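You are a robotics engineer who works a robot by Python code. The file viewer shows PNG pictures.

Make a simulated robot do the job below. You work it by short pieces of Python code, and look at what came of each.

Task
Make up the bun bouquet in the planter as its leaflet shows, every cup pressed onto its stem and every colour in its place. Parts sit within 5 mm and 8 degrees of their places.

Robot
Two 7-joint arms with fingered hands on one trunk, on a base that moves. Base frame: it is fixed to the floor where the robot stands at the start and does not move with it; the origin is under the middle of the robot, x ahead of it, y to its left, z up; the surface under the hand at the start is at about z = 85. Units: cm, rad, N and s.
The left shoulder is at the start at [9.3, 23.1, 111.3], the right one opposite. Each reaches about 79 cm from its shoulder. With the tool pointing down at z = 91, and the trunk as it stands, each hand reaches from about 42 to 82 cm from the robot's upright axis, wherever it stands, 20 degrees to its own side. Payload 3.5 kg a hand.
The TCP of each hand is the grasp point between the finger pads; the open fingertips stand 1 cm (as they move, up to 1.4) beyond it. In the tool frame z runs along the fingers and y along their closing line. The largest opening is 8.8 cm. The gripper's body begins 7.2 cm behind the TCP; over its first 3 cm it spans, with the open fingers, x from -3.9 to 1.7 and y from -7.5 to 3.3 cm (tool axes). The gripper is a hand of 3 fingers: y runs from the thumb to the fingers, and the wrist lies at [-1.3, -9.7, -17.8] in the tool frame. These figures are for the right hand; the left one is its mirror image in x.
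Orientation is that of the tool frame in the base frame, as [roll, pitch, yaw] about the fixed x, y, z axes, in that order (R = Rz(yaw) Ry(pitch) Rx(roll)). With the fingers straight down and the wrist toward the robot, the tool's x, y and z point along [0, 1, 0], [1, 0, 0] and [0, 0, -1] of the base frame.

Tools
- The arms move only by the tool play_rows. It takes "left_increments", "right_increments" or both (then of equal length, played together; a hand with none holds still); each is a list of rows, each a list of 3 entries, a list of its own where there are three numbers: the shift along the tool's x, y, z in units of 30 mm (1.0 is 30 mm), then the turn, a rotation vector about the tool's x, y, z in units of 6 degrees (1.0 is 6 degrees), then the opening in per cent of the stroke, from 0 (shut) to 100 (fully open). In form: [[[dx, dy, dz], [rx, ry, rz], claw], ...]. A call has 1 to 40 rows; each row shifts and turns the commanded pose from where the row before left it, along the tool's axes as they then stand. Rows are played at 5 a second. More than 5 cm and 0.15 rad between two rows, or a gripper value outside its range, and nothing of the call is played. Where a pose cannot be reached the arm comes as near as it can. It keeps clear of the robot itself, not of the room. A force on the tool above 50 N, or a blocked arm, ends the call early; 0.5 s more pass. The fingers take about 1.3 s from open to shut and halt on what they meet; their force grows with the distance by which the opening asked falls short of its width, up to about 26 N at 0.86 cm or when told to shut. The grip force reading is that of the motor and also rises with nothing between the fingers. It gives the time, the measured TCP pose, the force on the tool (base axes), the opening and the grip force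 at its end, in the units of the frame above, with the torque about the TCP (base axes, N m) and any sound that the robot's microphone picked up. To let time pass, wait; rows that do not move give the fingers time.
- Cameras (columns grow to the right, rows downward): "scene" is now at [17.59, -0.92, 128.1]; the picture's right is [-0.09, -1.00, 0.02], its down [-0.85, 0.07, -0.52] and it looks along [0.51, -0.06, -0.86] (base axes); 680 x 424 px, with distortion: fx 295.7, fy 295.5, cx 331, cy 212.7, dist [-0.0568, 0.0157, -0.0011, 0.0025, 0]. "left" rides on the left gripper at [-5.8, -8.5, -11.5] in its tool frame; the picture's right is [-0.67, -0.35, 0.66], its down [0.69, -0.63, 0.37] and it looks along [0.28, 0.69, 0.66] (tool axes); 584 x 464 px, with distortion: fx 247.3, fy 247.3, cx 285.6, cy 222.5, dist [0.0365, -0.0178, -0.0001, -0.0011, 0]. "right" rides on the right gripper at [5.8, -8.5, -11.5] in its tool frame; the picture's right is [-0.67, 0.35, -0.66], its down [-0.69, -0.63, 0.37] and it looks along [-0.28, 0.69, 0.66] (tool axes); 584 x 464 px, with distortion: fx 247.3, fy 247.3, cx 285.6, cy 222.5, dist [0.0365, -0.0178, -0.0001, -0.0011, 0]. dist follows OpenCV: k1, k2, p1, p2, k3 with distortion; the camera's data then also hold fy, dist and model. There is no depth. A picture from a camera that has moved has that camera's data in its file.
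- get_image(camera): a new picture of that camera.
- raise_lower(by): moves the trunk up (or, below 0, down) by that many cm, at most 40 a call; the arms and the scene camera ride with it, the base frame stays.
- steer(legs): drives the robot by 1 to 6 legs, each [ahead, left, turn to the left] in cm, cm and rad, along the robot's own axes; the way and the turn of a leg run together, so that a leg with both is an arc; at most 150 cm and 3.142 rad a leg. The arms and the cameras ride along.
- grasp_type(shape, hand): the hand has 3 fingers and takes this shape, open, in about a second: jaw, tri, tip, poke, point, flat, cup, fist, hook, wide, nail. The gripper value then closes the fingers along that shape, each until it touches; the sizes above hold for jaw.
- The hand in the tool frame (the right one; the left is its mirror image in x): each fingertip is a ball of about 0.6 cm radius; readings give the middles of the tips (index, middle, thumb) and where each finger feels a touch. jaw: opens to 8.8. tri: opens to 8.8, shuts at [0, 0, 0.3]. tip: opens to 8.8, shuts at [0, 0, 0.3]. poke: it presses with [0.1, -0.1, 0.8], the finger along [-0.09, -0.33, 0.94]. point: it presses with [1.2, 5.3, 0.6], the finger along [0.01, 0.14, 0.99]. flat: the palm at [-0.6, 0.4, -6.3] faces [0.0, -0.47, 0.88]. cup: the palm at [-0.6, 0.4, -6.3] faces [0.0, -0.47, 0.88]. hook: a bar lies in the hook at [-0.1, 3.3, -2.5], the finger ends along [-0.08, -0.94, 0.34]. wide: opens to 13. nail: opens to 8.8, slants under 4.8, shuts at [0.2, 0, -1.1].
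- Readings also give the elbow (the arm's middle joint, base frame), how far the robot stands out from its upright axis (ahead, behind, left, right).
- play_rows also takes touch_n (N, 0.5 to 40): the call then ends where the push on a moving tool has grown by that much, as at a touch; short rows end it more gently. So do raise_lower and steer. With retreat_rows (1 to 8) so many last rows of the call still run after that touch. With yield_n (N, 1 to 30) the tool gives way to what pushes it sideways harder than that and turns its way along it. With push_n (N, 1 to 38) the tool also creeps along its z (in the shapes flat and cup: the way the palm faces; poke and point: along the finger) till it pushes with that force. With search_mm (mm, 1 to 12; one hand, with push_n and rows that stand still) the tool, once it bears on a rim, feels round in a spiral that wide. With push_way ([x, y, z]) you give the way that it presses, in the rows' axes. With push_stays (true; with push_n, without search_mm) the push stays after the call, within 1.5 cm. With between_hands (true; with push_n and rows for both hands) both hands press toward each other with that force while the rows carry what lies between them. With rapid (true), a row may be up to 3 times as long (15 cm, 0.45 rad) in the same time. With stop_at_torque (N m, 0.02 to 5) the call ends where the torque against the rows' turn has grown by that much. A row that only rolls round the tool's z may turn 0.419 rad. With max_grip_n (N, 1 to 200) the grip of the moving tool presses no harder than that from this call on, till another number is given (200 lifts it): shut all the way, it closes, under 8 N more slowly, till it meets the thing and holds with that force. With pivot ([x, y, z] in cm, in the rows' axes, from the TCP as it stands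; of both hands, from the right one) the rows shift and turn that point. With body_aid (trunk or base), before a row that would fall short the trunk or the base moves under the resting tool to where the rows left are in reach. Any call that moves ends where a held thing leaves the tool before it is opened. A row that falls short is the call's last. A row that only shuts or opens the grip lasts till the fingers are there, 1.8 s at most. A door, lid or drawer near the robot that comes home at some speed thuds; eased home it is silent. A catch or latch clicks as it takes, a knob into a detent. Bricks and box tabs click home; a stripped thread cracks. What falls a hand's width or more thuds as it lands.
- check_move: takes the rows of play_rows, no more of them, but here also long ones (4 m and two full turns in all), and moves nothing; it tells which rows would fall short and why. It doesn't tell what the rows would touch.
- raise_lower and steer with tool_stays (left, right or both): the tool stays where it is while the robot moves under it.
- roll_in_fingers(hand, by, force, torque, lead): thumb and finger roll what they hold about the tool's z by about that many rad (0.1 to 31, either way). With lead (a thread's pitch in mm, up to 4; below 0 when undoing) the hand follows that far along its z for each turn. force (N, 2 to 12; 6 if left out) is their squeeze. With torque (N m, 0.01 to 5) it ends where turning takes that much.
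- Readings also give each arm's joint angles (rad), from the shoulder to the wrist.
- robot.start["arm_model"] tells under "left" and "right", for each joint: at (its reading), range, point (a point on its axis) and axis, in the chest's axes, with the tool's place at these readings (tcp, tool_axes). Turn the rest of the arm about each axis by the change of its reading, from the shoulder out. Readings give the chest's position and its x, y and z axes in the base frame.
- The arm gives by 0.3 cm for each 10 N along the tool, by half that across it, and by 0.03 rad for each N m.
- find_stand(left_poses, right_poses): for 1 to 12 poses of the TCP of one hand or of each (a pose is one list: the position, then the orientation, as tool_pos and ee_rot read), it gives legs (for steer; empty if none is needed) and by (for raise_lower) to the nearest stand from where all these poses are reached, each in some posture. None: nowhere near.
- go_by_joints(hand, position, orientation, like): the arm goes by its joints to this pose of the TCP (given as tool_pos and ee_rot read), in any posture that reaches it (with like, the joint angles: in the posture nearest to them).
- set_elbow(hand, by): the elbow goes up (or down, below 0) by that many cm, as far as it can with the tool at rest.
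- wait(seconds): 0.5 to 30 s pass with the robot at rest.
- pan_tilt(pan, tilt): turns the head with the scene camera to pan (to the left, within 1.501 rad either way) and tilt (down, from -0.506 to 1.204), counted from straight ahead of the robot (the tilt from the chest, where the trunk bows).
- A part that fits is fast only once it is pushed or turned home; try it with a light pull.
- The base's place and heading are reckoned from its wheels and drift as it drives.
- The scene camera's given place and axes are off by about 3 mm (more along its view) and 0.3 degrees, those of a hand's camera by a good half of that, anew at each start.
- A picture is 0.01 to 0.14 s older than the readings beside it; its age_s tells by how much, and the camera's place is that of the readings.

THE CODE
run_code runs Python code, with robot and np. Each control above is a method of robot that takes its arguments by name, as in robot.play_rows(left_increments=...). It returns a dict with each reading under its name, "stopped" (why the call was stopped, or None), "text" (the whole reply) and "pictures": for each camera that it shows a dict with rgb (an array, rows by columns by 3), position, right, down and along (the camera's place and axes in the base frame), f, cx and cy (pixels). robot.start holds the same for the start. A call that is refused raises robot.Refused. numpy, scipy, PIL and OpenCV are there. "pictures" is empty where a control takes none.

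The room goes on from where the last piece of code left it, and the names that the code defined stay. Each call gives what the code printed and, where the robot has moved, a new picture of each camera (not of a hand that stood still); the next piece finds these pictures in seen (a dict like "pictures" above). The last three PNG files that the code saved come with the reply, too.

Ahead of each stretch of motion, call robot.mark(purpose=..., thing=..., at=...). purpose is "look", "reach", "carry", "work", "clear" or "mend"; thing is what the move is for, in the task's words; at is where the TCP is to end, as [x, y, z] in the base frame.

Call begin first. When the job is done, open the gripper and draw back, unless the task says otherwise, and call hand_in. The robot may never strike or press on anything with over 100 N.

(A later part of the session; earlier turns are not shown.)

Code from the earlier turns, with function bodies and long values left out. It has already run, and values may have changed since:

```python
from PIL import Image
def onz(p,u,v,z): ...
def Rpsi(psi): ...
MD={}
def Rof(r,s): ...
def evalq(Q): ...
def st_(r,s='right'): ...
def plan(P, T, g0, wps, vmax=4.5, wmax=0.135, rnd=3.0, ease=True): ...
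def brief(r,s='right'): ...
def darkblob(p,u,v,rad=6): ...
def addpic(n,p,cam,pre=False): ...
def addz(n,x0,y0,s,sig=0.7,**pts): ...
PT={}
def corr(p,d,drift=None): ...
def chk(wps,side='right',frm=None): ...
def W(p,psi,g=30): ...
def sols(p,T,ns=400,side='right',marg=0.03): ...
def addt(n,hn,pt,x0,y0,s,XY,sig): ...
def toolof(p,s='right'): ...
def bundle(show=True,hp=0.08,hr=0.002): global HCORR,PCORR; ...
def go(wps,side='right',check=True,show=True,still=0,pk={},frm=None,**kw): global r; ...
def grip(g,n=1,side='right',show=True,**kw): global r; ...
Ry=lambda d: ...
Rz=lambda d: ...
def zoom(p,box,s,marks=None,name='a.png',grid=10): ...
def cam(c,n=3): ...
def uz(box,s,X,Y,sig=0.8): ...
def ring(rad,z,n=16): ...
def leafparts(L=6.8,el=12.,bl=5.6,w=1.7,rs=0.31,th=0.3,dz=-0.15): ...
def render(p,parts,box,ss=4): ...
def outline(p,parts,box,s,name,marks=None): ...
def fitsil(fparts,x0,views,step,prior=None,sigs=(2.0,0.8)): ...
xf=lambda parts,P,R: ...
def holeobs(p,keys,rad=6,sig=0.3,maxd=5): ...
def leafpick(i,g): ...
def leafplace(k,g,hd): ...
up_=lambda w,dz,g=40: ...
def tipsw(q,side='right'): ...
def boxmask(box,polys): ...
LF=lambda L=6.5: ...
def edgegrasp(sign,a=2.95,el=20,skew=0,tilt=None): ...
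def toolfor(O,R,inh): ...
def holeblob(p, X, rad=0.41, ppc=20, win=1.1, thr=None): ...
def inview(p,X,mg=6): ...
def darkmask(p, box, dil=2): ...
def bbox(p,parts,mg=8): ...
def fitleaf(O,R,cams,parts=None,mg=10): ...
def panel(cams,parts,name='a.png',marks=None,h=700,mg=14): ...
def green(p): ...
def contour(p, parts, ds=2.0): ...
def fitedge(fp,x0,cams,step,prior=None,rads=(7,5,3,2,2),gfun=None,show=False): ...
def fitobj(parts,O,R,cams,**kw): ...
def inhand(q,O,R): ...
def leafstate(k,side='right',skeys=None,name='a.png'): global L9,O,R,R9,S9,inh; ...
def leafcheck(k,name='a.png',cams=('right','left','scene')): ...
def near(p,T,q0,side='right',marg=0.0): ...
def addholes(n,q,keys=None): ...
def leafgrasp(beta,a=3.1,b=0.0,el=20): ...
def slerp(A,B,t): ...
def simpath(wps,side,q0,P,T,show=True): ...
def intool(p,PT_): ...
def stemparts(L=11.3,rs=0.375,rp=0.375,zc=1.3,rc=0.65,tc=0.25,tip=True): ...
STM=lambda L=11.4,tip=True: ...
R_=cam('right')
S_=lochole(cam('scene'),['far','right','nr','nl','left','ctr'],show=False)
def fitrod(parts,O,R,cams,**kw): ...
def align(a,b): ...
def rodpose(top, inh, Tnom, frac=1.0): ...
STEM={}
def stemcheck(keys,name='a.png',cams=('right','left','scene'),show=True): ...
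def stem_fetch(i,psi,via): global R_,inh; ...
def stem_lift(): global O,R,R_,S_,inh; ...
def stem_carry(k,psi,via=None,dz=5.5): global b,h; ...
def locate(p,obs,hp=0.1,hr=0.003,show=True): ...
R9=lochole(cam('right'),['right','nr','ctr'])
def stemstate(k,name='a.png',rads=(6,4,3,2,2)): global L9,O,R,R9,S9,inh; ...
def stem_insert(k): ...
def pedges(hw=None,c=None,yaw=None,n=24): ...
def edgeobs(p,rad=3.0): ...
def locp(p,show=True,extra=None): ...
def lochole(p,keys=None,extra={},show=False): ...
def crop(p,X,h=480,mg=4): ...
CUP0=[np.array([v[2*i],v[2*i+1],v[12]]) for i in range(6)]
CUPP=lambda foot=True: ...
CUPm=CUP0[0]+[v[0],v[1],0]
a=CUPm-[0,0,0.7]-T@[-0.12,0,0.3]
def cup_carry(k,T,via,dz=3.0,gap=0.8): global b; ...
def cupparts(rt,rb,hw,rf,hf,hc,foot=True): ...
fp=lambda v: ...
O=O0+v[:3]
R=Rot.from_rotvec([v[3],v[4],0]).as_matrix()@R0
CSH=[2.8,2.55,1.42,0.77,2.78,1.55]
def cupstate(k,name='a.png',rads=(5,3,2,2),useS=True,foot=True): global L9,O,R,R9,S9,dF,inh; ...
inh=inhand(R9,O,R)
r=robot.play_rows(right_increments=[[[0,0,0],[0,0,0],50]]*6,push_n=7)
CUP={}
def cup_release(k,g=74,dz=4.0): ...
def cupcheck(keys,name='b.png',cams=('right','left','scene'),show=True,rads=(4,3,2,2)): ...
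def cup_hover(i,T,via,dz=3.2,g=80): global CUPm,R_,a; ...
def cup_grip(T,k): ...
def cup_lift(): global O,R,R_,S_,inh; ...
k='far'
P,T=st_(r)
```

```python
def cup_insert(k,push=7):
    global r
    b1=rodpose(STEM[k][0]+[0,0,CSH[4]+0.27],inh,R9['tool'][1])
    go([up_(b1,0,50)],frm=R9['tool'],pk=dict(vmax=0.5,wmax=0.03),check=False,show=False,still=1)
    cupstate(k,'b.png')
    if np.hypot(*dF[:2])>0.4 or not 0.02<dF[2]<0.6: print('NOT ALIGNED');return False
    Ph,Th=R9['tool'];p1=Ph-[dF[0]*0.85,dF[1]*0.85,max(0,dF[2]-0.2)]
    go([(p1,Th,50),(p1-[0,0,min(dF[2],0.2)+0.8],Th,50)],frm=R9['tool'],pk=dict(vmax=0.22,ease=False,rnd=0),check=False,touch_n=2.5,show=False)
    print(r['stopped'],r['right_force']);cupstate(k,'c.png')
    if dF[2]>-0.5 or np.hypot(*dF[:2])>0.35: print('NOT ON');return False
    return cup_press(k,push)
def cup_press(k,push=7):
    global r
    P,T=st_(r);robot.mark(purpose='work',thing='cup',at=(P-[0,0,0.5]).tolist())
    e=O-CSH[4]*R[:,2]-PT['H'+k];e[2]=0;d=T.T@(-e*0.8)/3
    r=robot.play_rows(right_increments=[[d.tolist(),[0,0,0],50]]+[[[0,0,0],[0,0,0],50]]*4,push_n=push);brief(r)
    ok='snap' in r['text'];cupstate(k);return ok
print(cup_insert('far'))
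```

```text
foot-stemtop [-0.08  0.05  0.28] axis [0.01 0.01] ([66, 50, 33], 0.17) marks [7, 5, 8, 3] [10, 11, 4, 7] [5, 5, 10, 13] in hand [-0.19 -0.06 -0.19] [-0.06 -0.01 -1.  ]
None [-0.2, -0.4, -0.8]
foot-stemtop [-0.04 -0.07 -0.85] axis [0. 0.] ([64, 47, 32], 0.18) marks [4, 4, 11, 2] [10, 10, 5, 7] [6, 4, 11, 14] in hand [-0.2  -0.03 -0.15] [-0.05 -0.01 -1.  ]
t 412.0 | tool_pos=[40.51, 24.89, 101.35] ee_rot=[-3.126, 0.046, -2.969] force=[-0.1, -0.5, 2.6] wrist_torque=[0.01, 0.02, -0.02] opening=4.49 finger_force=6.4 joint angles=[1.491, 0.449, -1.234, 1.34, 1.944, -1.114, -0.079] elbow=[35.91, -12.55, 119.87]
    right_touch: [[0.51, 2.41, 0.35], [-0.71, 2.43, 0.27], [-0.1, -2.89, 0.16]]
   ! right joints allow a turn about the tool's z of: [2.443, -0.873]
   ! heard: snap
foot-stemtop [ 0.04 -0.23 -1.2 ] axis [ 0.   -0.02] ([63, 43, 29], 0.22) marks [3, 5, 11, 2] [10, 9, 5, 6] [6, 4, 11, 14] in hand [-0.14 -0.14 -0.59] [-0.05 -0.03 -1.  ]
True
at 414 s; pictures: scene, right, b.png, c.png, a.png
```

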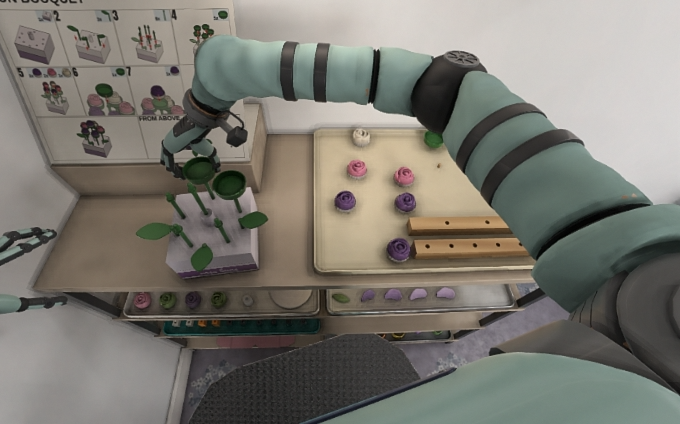

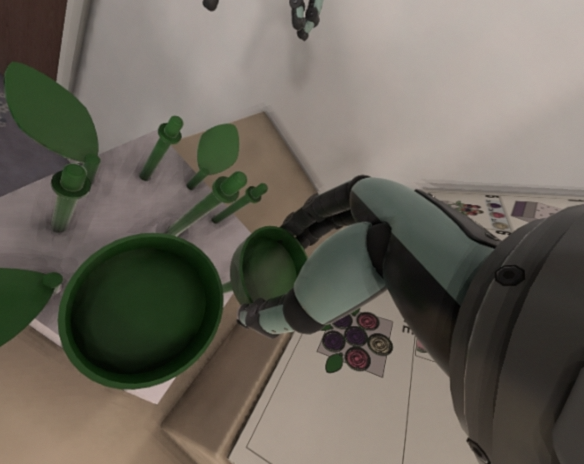

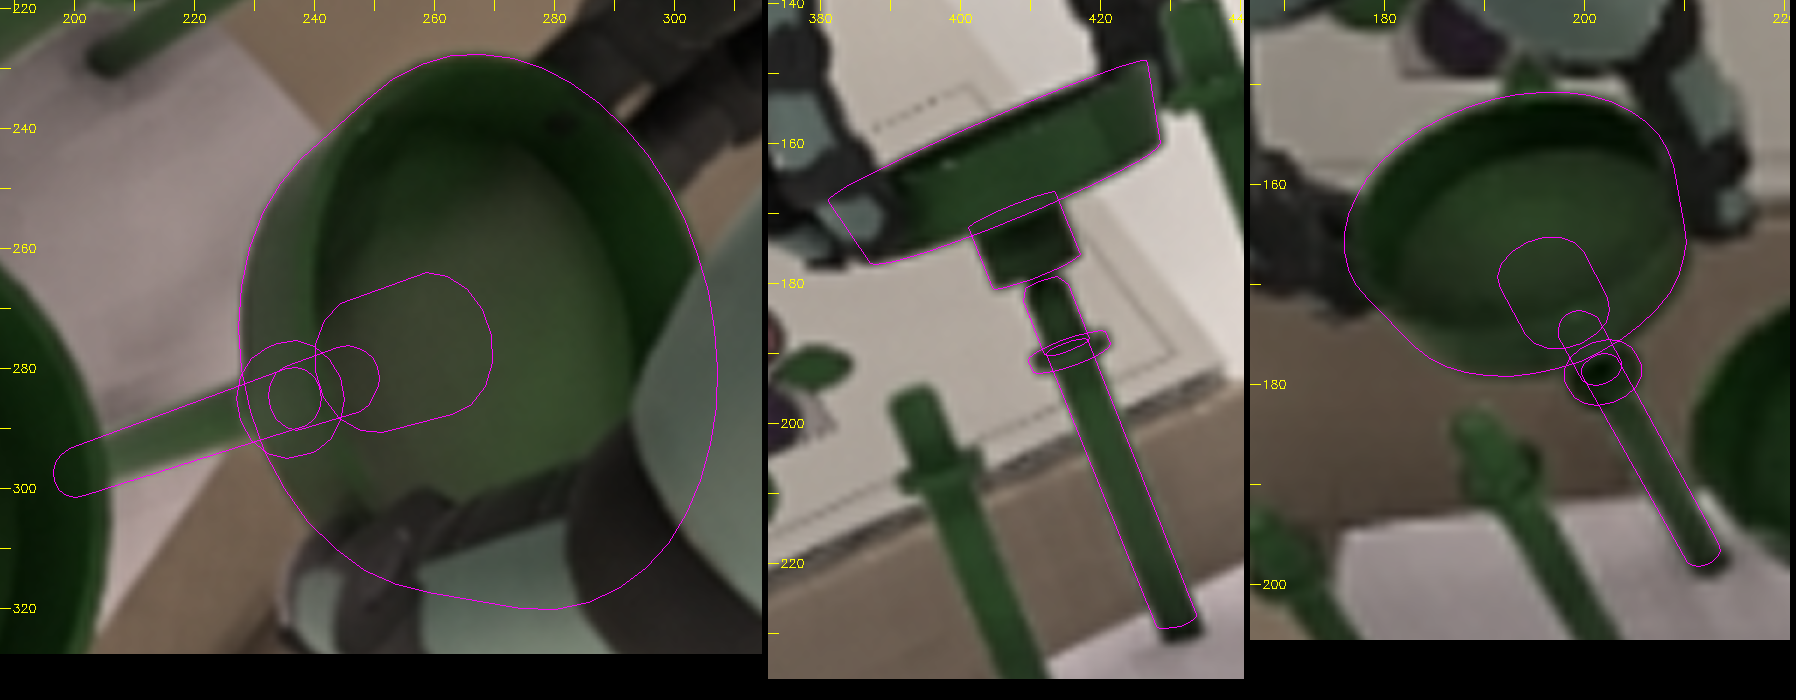

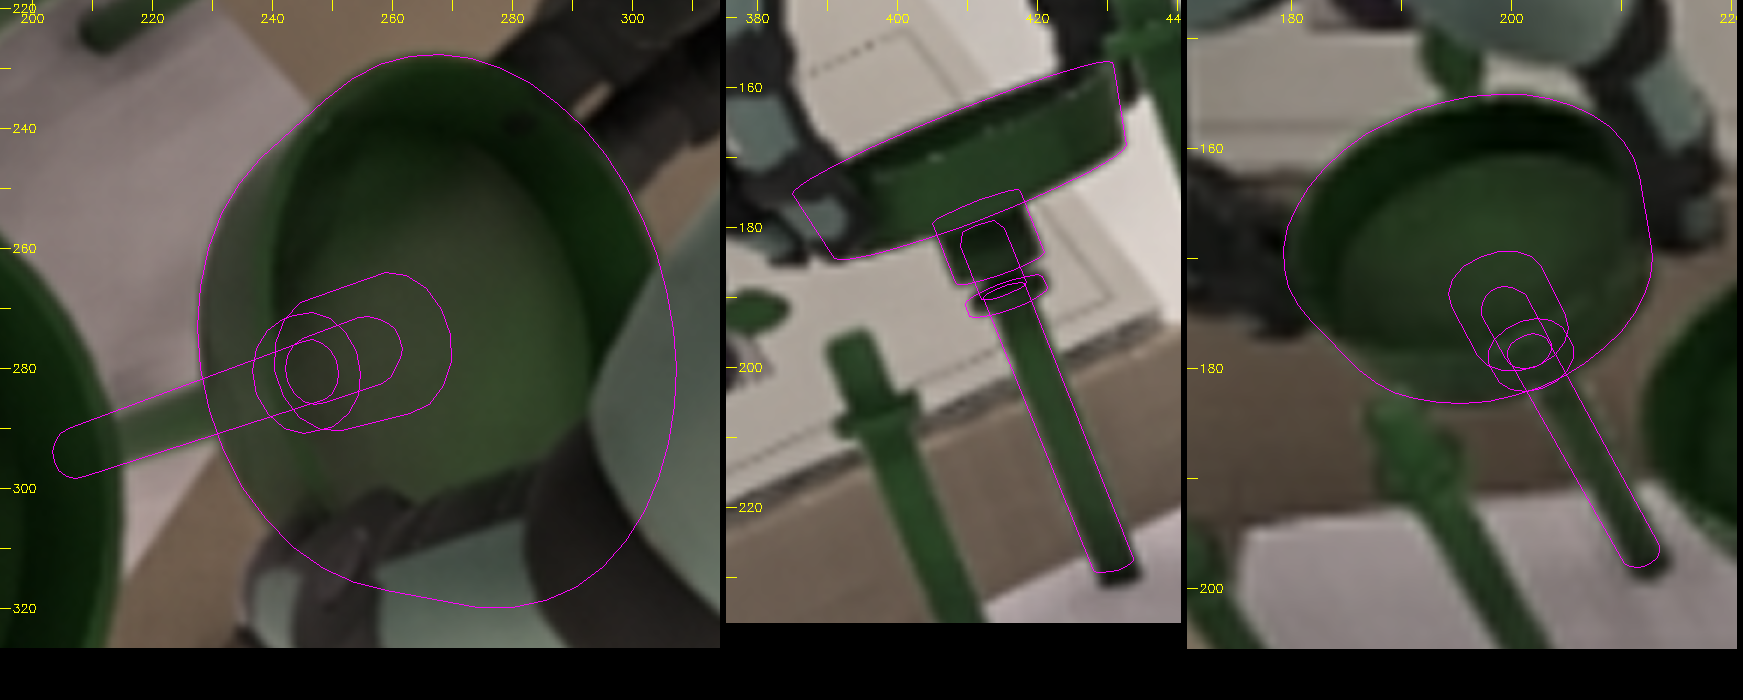

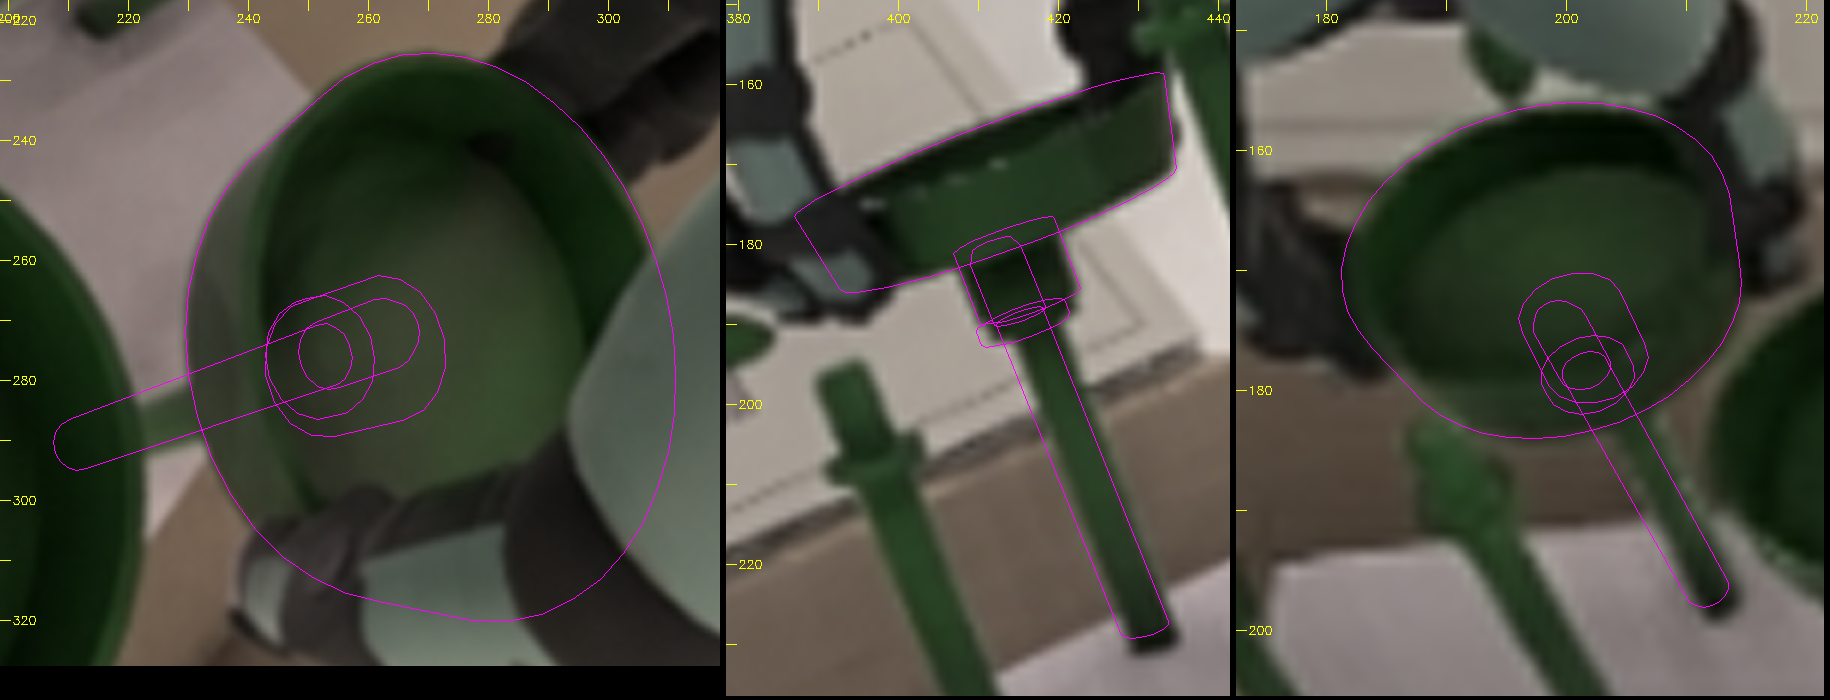

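```python
cup_release('far',dz=4.6);cupcheck(['far','right'])
s=PCORR['s0']
print('tray right rim',onz(s,520,104,86.8),onz(s,549,152,86.8),'back rim',onz(s,420,104,86.8),onz(s,510,101,86.8))
cup_hover(2,Rpsi(30),[W((44,10,107.5),80,78),W((52,-26,100),40,80)])
RC2=R_
```

```text
far rim-hole [-0.07 -0.08  9.  ] tilt 0.7 ([91, 101, 56], 0.21)
right rim-hole [-0.2  -0.31  9.26] tilt 2.2 ([200, 94, 61], 0.18)
tray right rim [ 66.7  -48.54  86.8 ] [ 52.55 -48.16  86.8 ] back rim [ 67.78 -25.97  86.8 ] [ 67.79 -46.65  86.8 ]
t 423.4 | tool_pos=[55.53, -42.9, 91.27] ee_rot=[3.137, 0.004, 2.095] force=[-0.7, 0.1, -0.6] wrist_torque=[-0.01, 0.01, 0.02] opening=7.1 finger_force=0.1 joint angles=[0.616, 1.511, -0.979, 1.089, 2.552, -0.778, -0.742] elbow=[21.22, -44.64, 119.76]
   ! right joints allow a turn about the tool's z of: [0.349, -0.524]
cup seen off by [-0.2 -0.4] ([54], 0.1)
at 424 s; pictures: scene, right, c.png
```

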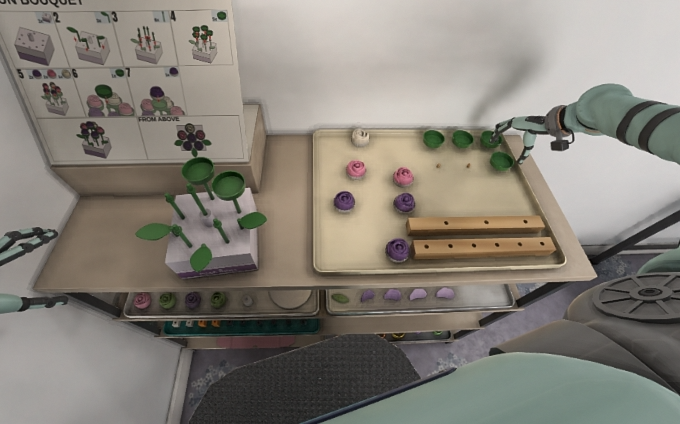

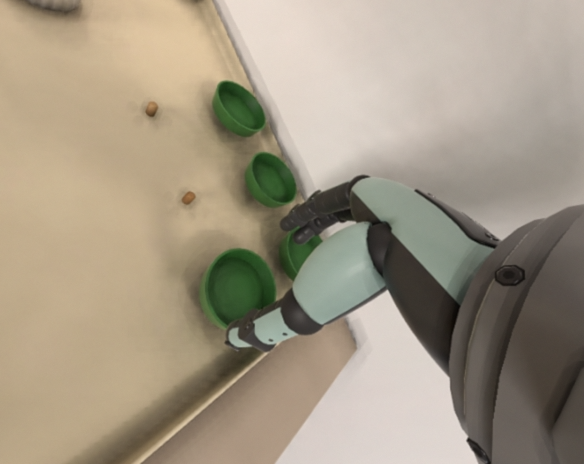

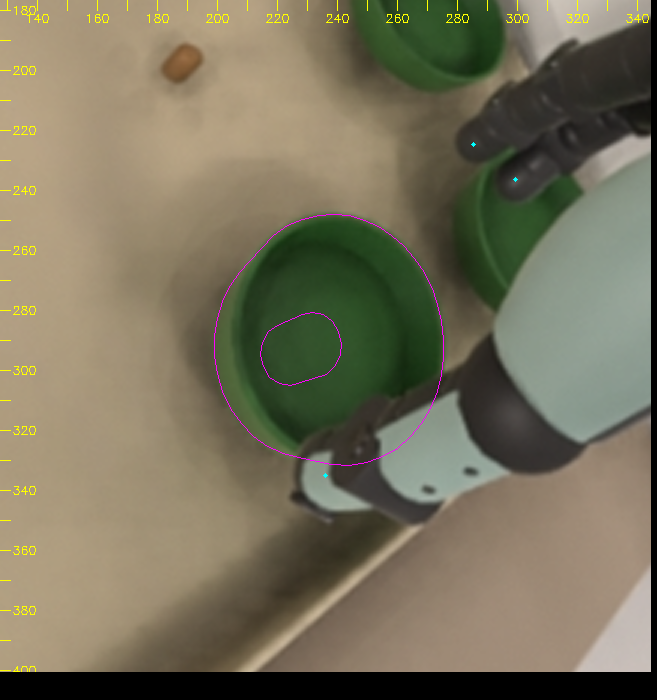

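```python
CUP['right']=(PT['Hright']+[-0.2,-0.05,8.97],np.eye(3))
cs=cupcheck(['far','right'],'a.png',cams=('left','scene'))
```

```text
far rim-hole [-0.03 -0.09  9.  ] tilt 0.6 ([102, 51], 0.13)
right rim-hole [-0.22 -0.23  9.  ] tilt 1.7 ([121, 57], 0.21)
at 427 s; pictures: a.png
```

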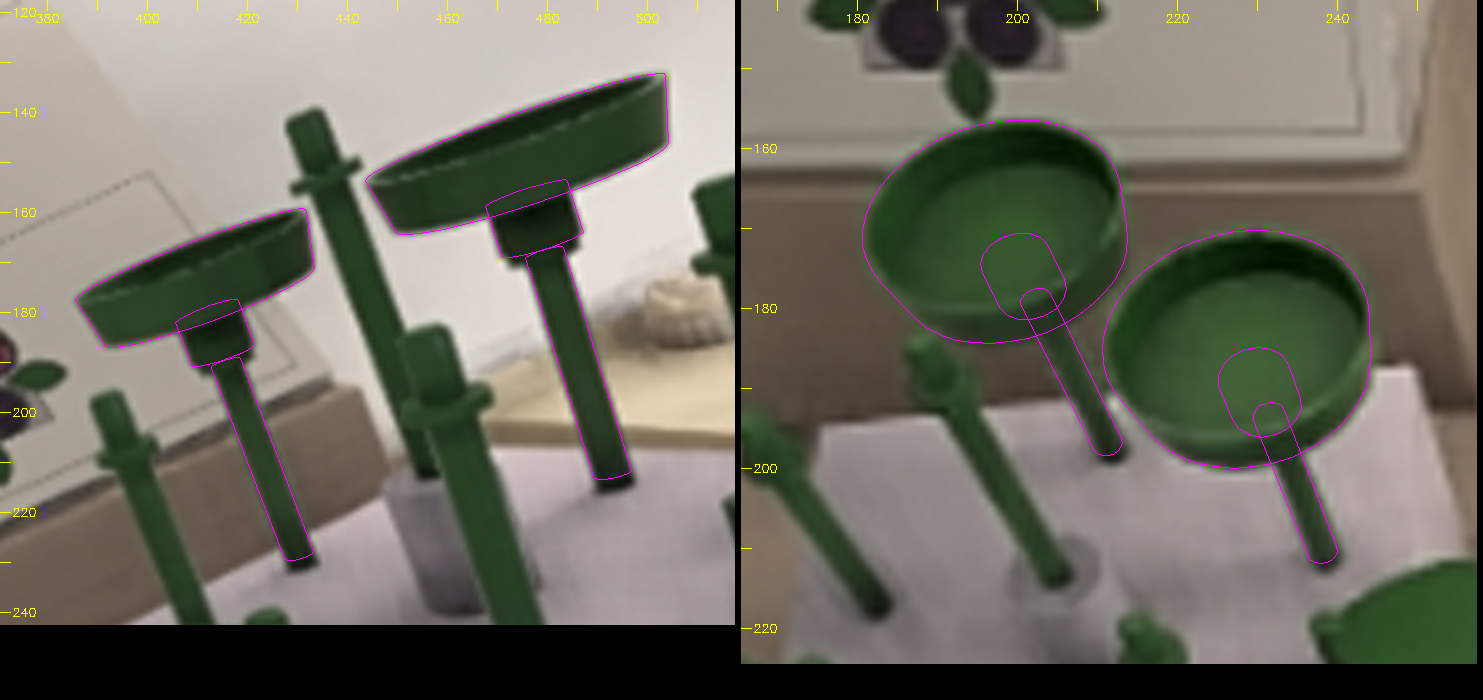

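```python
k='left';cup_grip(Rpsi(30),k)
P,T=st_(r)
cup_carry(k,Rpsi(45),[(P+[-2,4,5],T,50),W((42,2,108.5),42,50)],dz=4.7)
```

```text
t 431.4 | tool_pos=[54.93, -43.25, 87.77] ee_rot=[3.139, -0.001, 2.096] force=[-0.6, 1.3, 0.4] wrist_torque=[0.02, -0.02, -0.05] opening=4.82 finger_force=7.0 joint angles=[0.532, 1.428, -0.89, 1.028, 2.515, -0.771, -0.789] elbow=[21.4, -44.17, 117.41]
    right_touch: [[0.54, 2.73, 0.27], [-0.86, 2.65, 0.21], [-0.14, -2.58, 0.25]]
   ! right joints allow a turn about the tool's z of: [0.349, -0.524]
   tips [[0.49, 3.05, 0.32], [-1.05, 3.08, 0.27], [-0.02, -2.96, 0.15]]
in hand [-0.33  0.09 -0.48] [ 0.01  0.   -1.  ] ([53], 0.08) 4.81 7.6
t 440.0 | tool_pos=[36.13, 30.06, 103.78] ee_rot=[-3.139, -0.008, 2.359] force=[0.1, 0.2, -0.5] wrist_torque=[0.05, 0.0, -0.03] opening=4.8 finger_force=6.9 joint angles=[1.599, 0.267, -1.257, 1.508, 1.381, -1.491, 1.548] elbow=[34.09, -6.52, 121.78]
    right_touch: [[0.37, 2.54, 0.22], [-0.76, 2.73, 0.29], [-0.15, -2.67, 0.22]]
   ! right joints allow a turn about the tool's z of: [1.222, -1.745]
foot-stemtop [0.17 0.16 0.94] axis [ 0.04 -0.01] ([52, 46, 39], 0.22) marks [5, 15, 3, 0] [10, 11, 7, 7] [3, 6, 13, 9] in hand [-0.4   0.08 -0.54] [-0.03  0.02 -1.  ]
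at 442 s; pictures: scene, right, b.png, a.png
```

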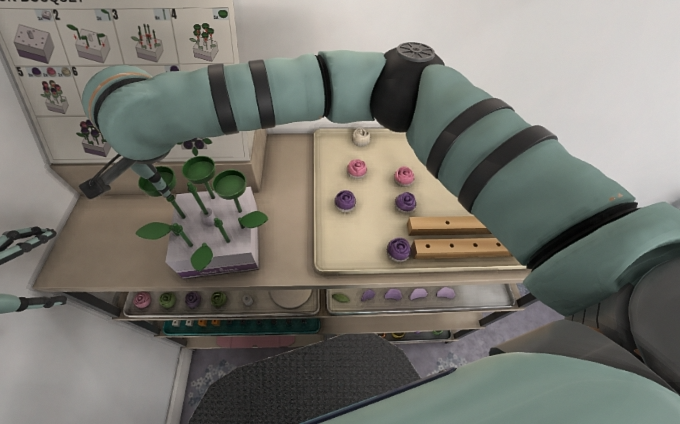

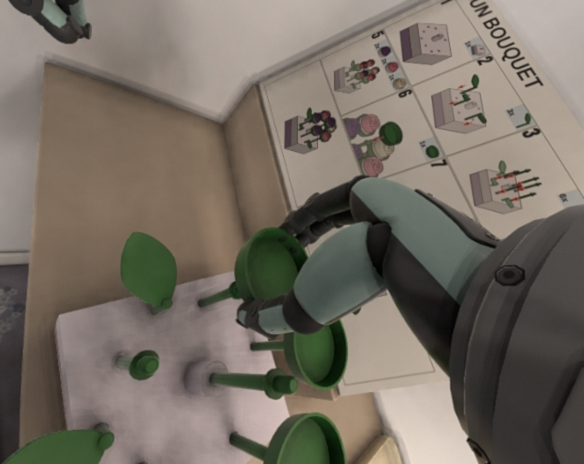

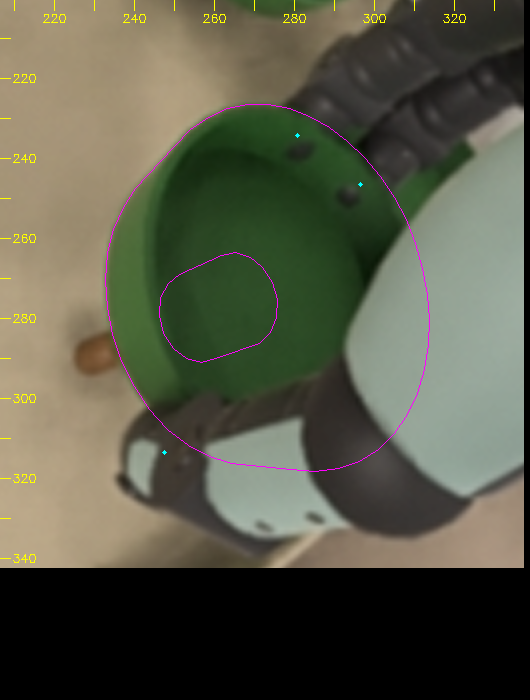

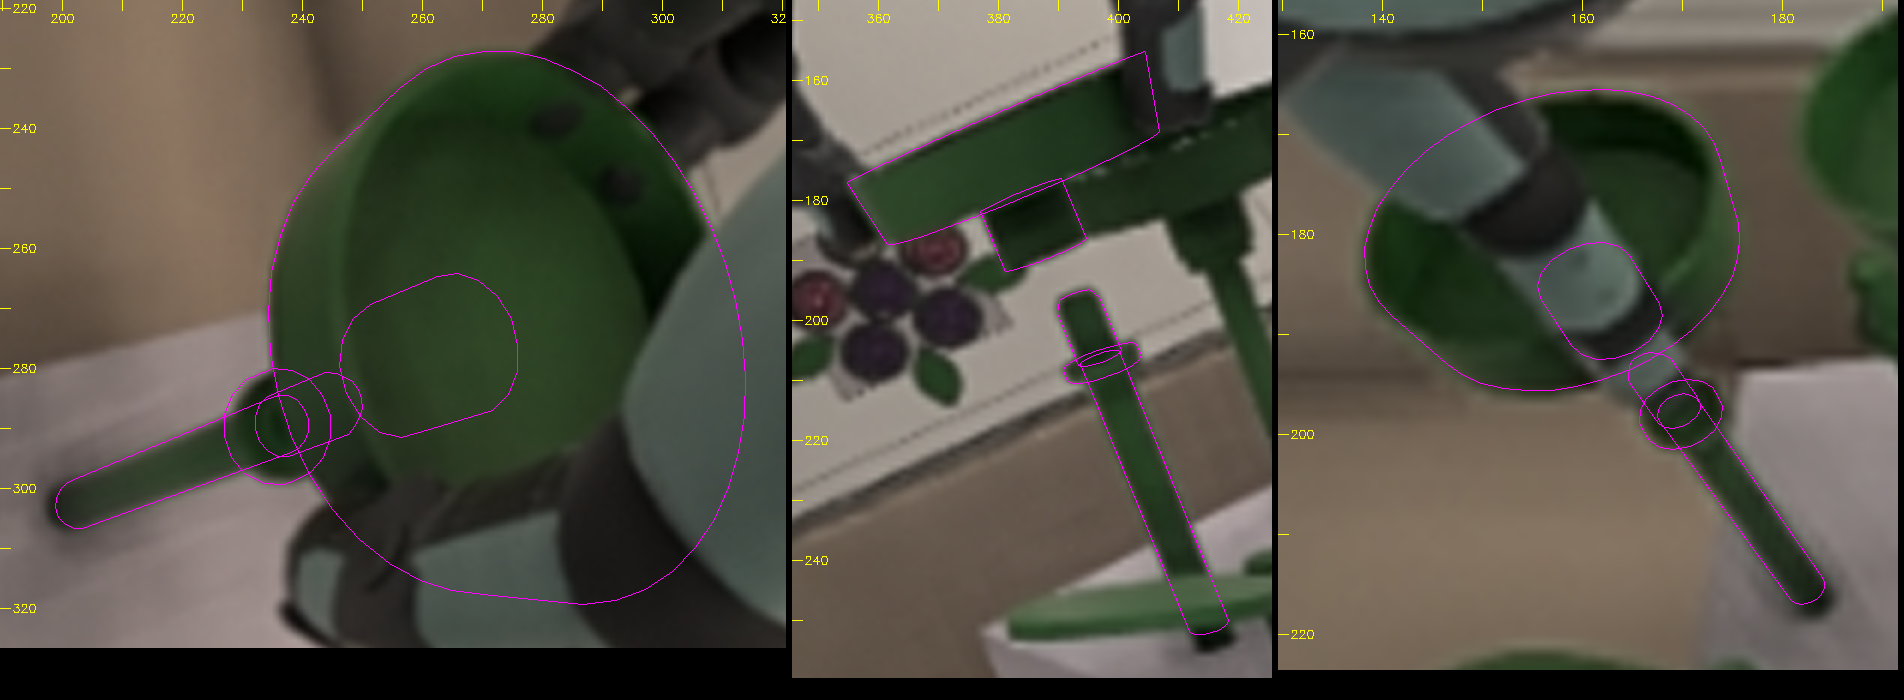

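```python
print(MD['right']['lo'],MD['right']['hi'])
print(cup_insert('left'))
```

```text
[-1.15 -0.4  -2.57  0.03 -2.86 -2.86 -3.  ] [2.97 2.57 2.57 2.51 2.86 2.86 3.  ]
foot-stemtop [-0.08  0.09  0.27] axis [-0.02 -0.  ] ([54, 46, 33], 0.22) marks [5, 13, 3, 3] [10, 11, 7, 6] [2, 6, 12, 9] in hand [-0.45  0.28 -0.25] [-0.02  0.01 -1.  ]
None [-0.5, -0.5, -1.0]
foot-stemtop [-0.03 -0.04 -0.76] axis [0.   0.01] ([53, 47, 34], 0.25) marks [6, 12, 3, 5] [10, 8, 7, 7] [1, 8, 12, 9] in hand [-0.42  0.21 -0.34] [-0.03  0.03 -1.  ]
t 451.5 | tool_pos=[35.86, 29.87, 101.14] ee_rot=[3.124, 0.034, 2.358] force=[-0.8, 1.2, 4.4] wrist_torque=[0.01, 0.0, 0.0] opening=4.61 finger_force=6.5 joint angles=[1.566, 0.248, -1.306, 1.52, 1.293, -1.485, 1.583] elbow=[34.02, -6.41, 120.4]
    right_touch: [[0.31, 2.6, 0.45], [-0.76, 2.63, 0.32], [-0.09, -2.46, 0.16]]
   ! right joints allow a turn about the tool's z of: [1.222, -1.745]
   ! heard: snap
foot-stemtop [-0.    0.02 -1.23] axis [ 0.01 -0.01] ([55, 42, 31], 0.23) marks [7, 11, 2, 5] [10, 8, 7, 8] [1, 6, 12, 7] in hand [-0.51  0.23 -0.65] [-0.05  0.02 -1.  ]
True
at 453 s; pictures: scene, right, b.png, c.png, a.png
```

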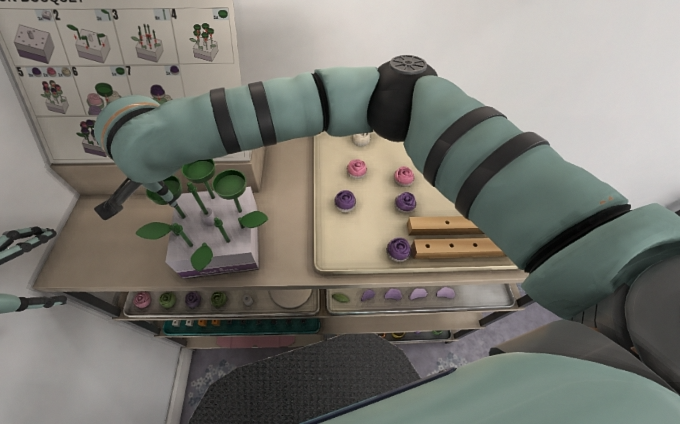

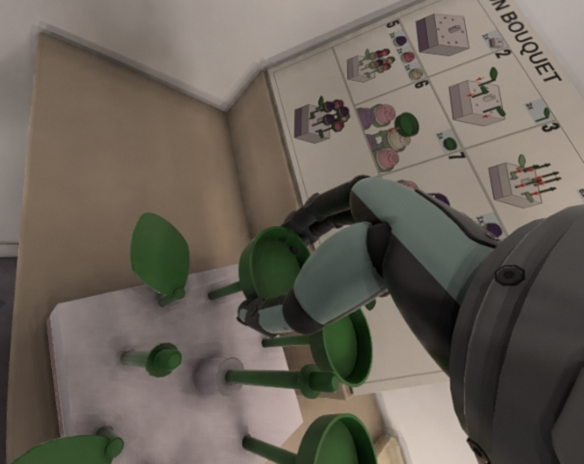

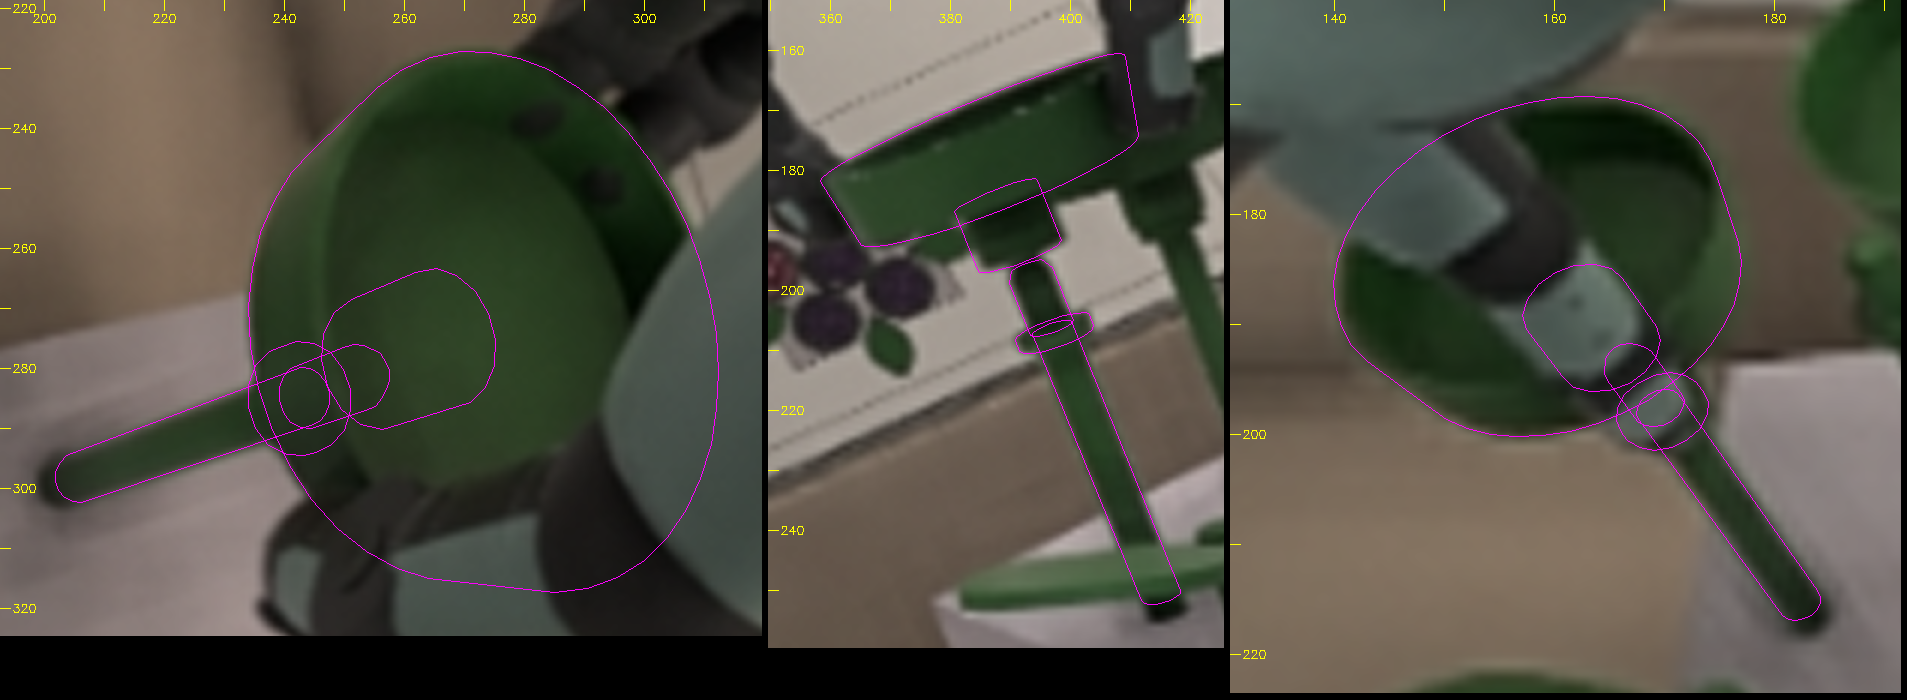

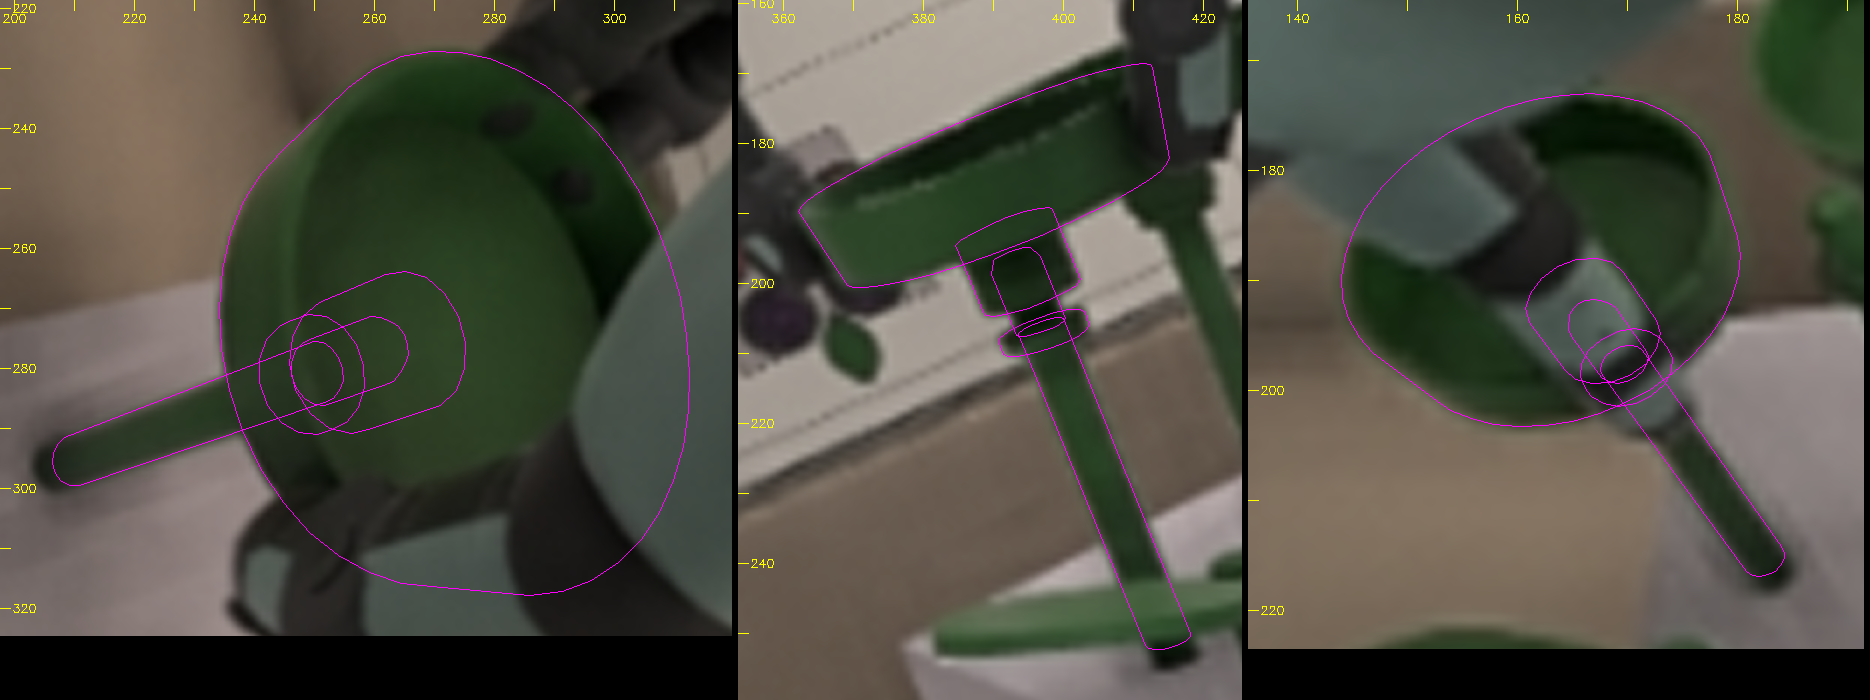

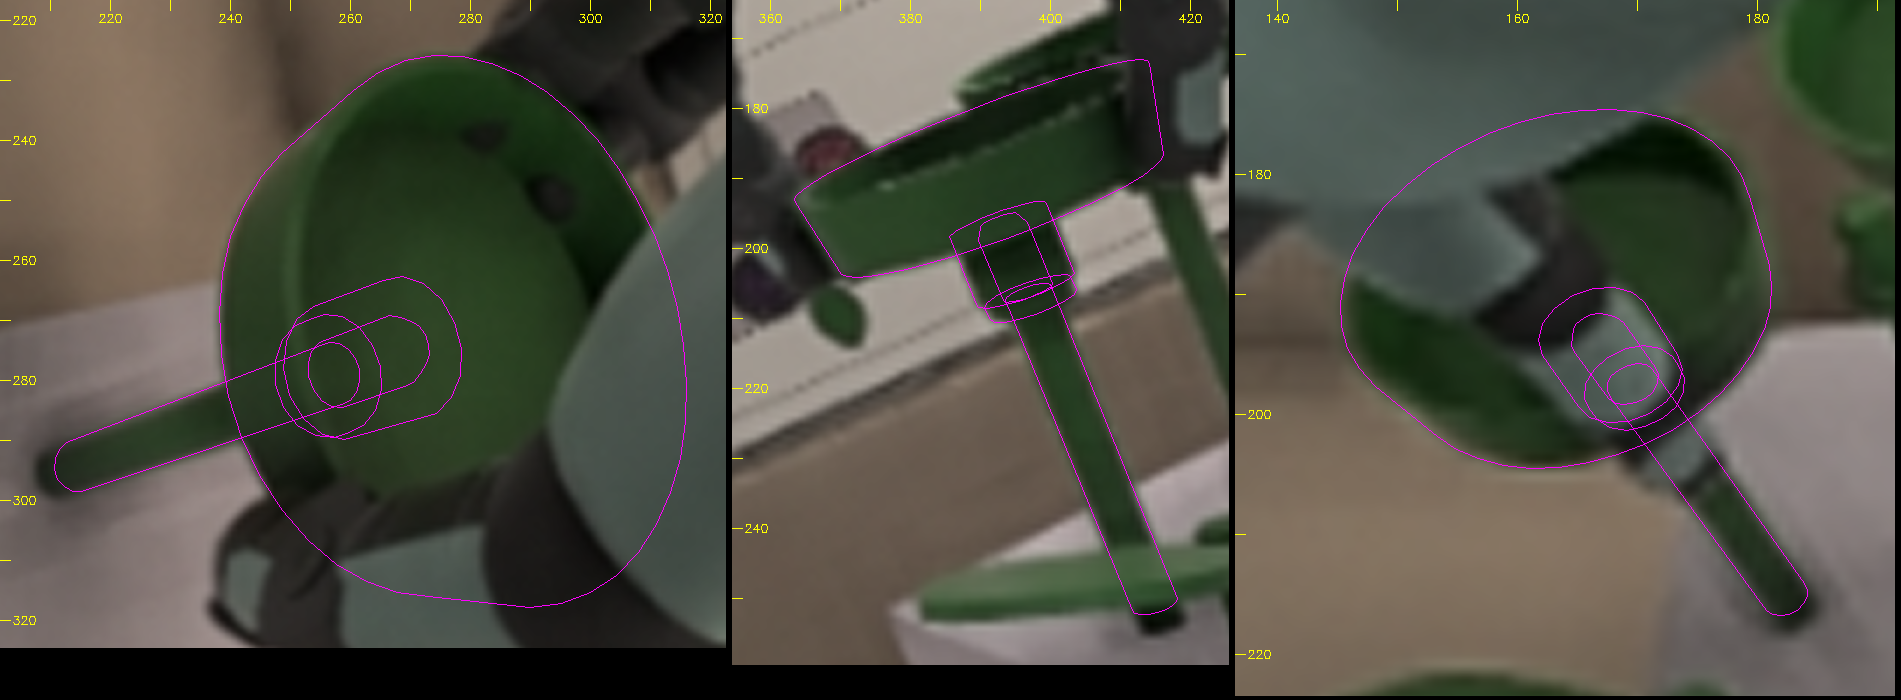

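```python
S_=locp(cam('scene',4),False)
print('table back corner',onz(RC2,356,346,85.0))
s=PCORR['s5']
o1=zoom(s,(480,100,680,330),4,None,None);o2=zoom(RC2,(180,60,400,380),3,None,None)
h=max(o1.shape[0],o2.shape[0]);pad=lambda o:np.pad(o,((0,h-o.shape[0]),(0,6),(0,0)))
Image.fromarray(np.concatenate([pad(o1),pad(o2)],1)).save('a.png')
s=PCORR['s0'];zoom(s,(0,0,680,424),2,None,'b.png',grid=20);
```

```text
table back corner [ 67.93 -55.13  85.  ]
at 456 s; pictures: a.png, b.png
```

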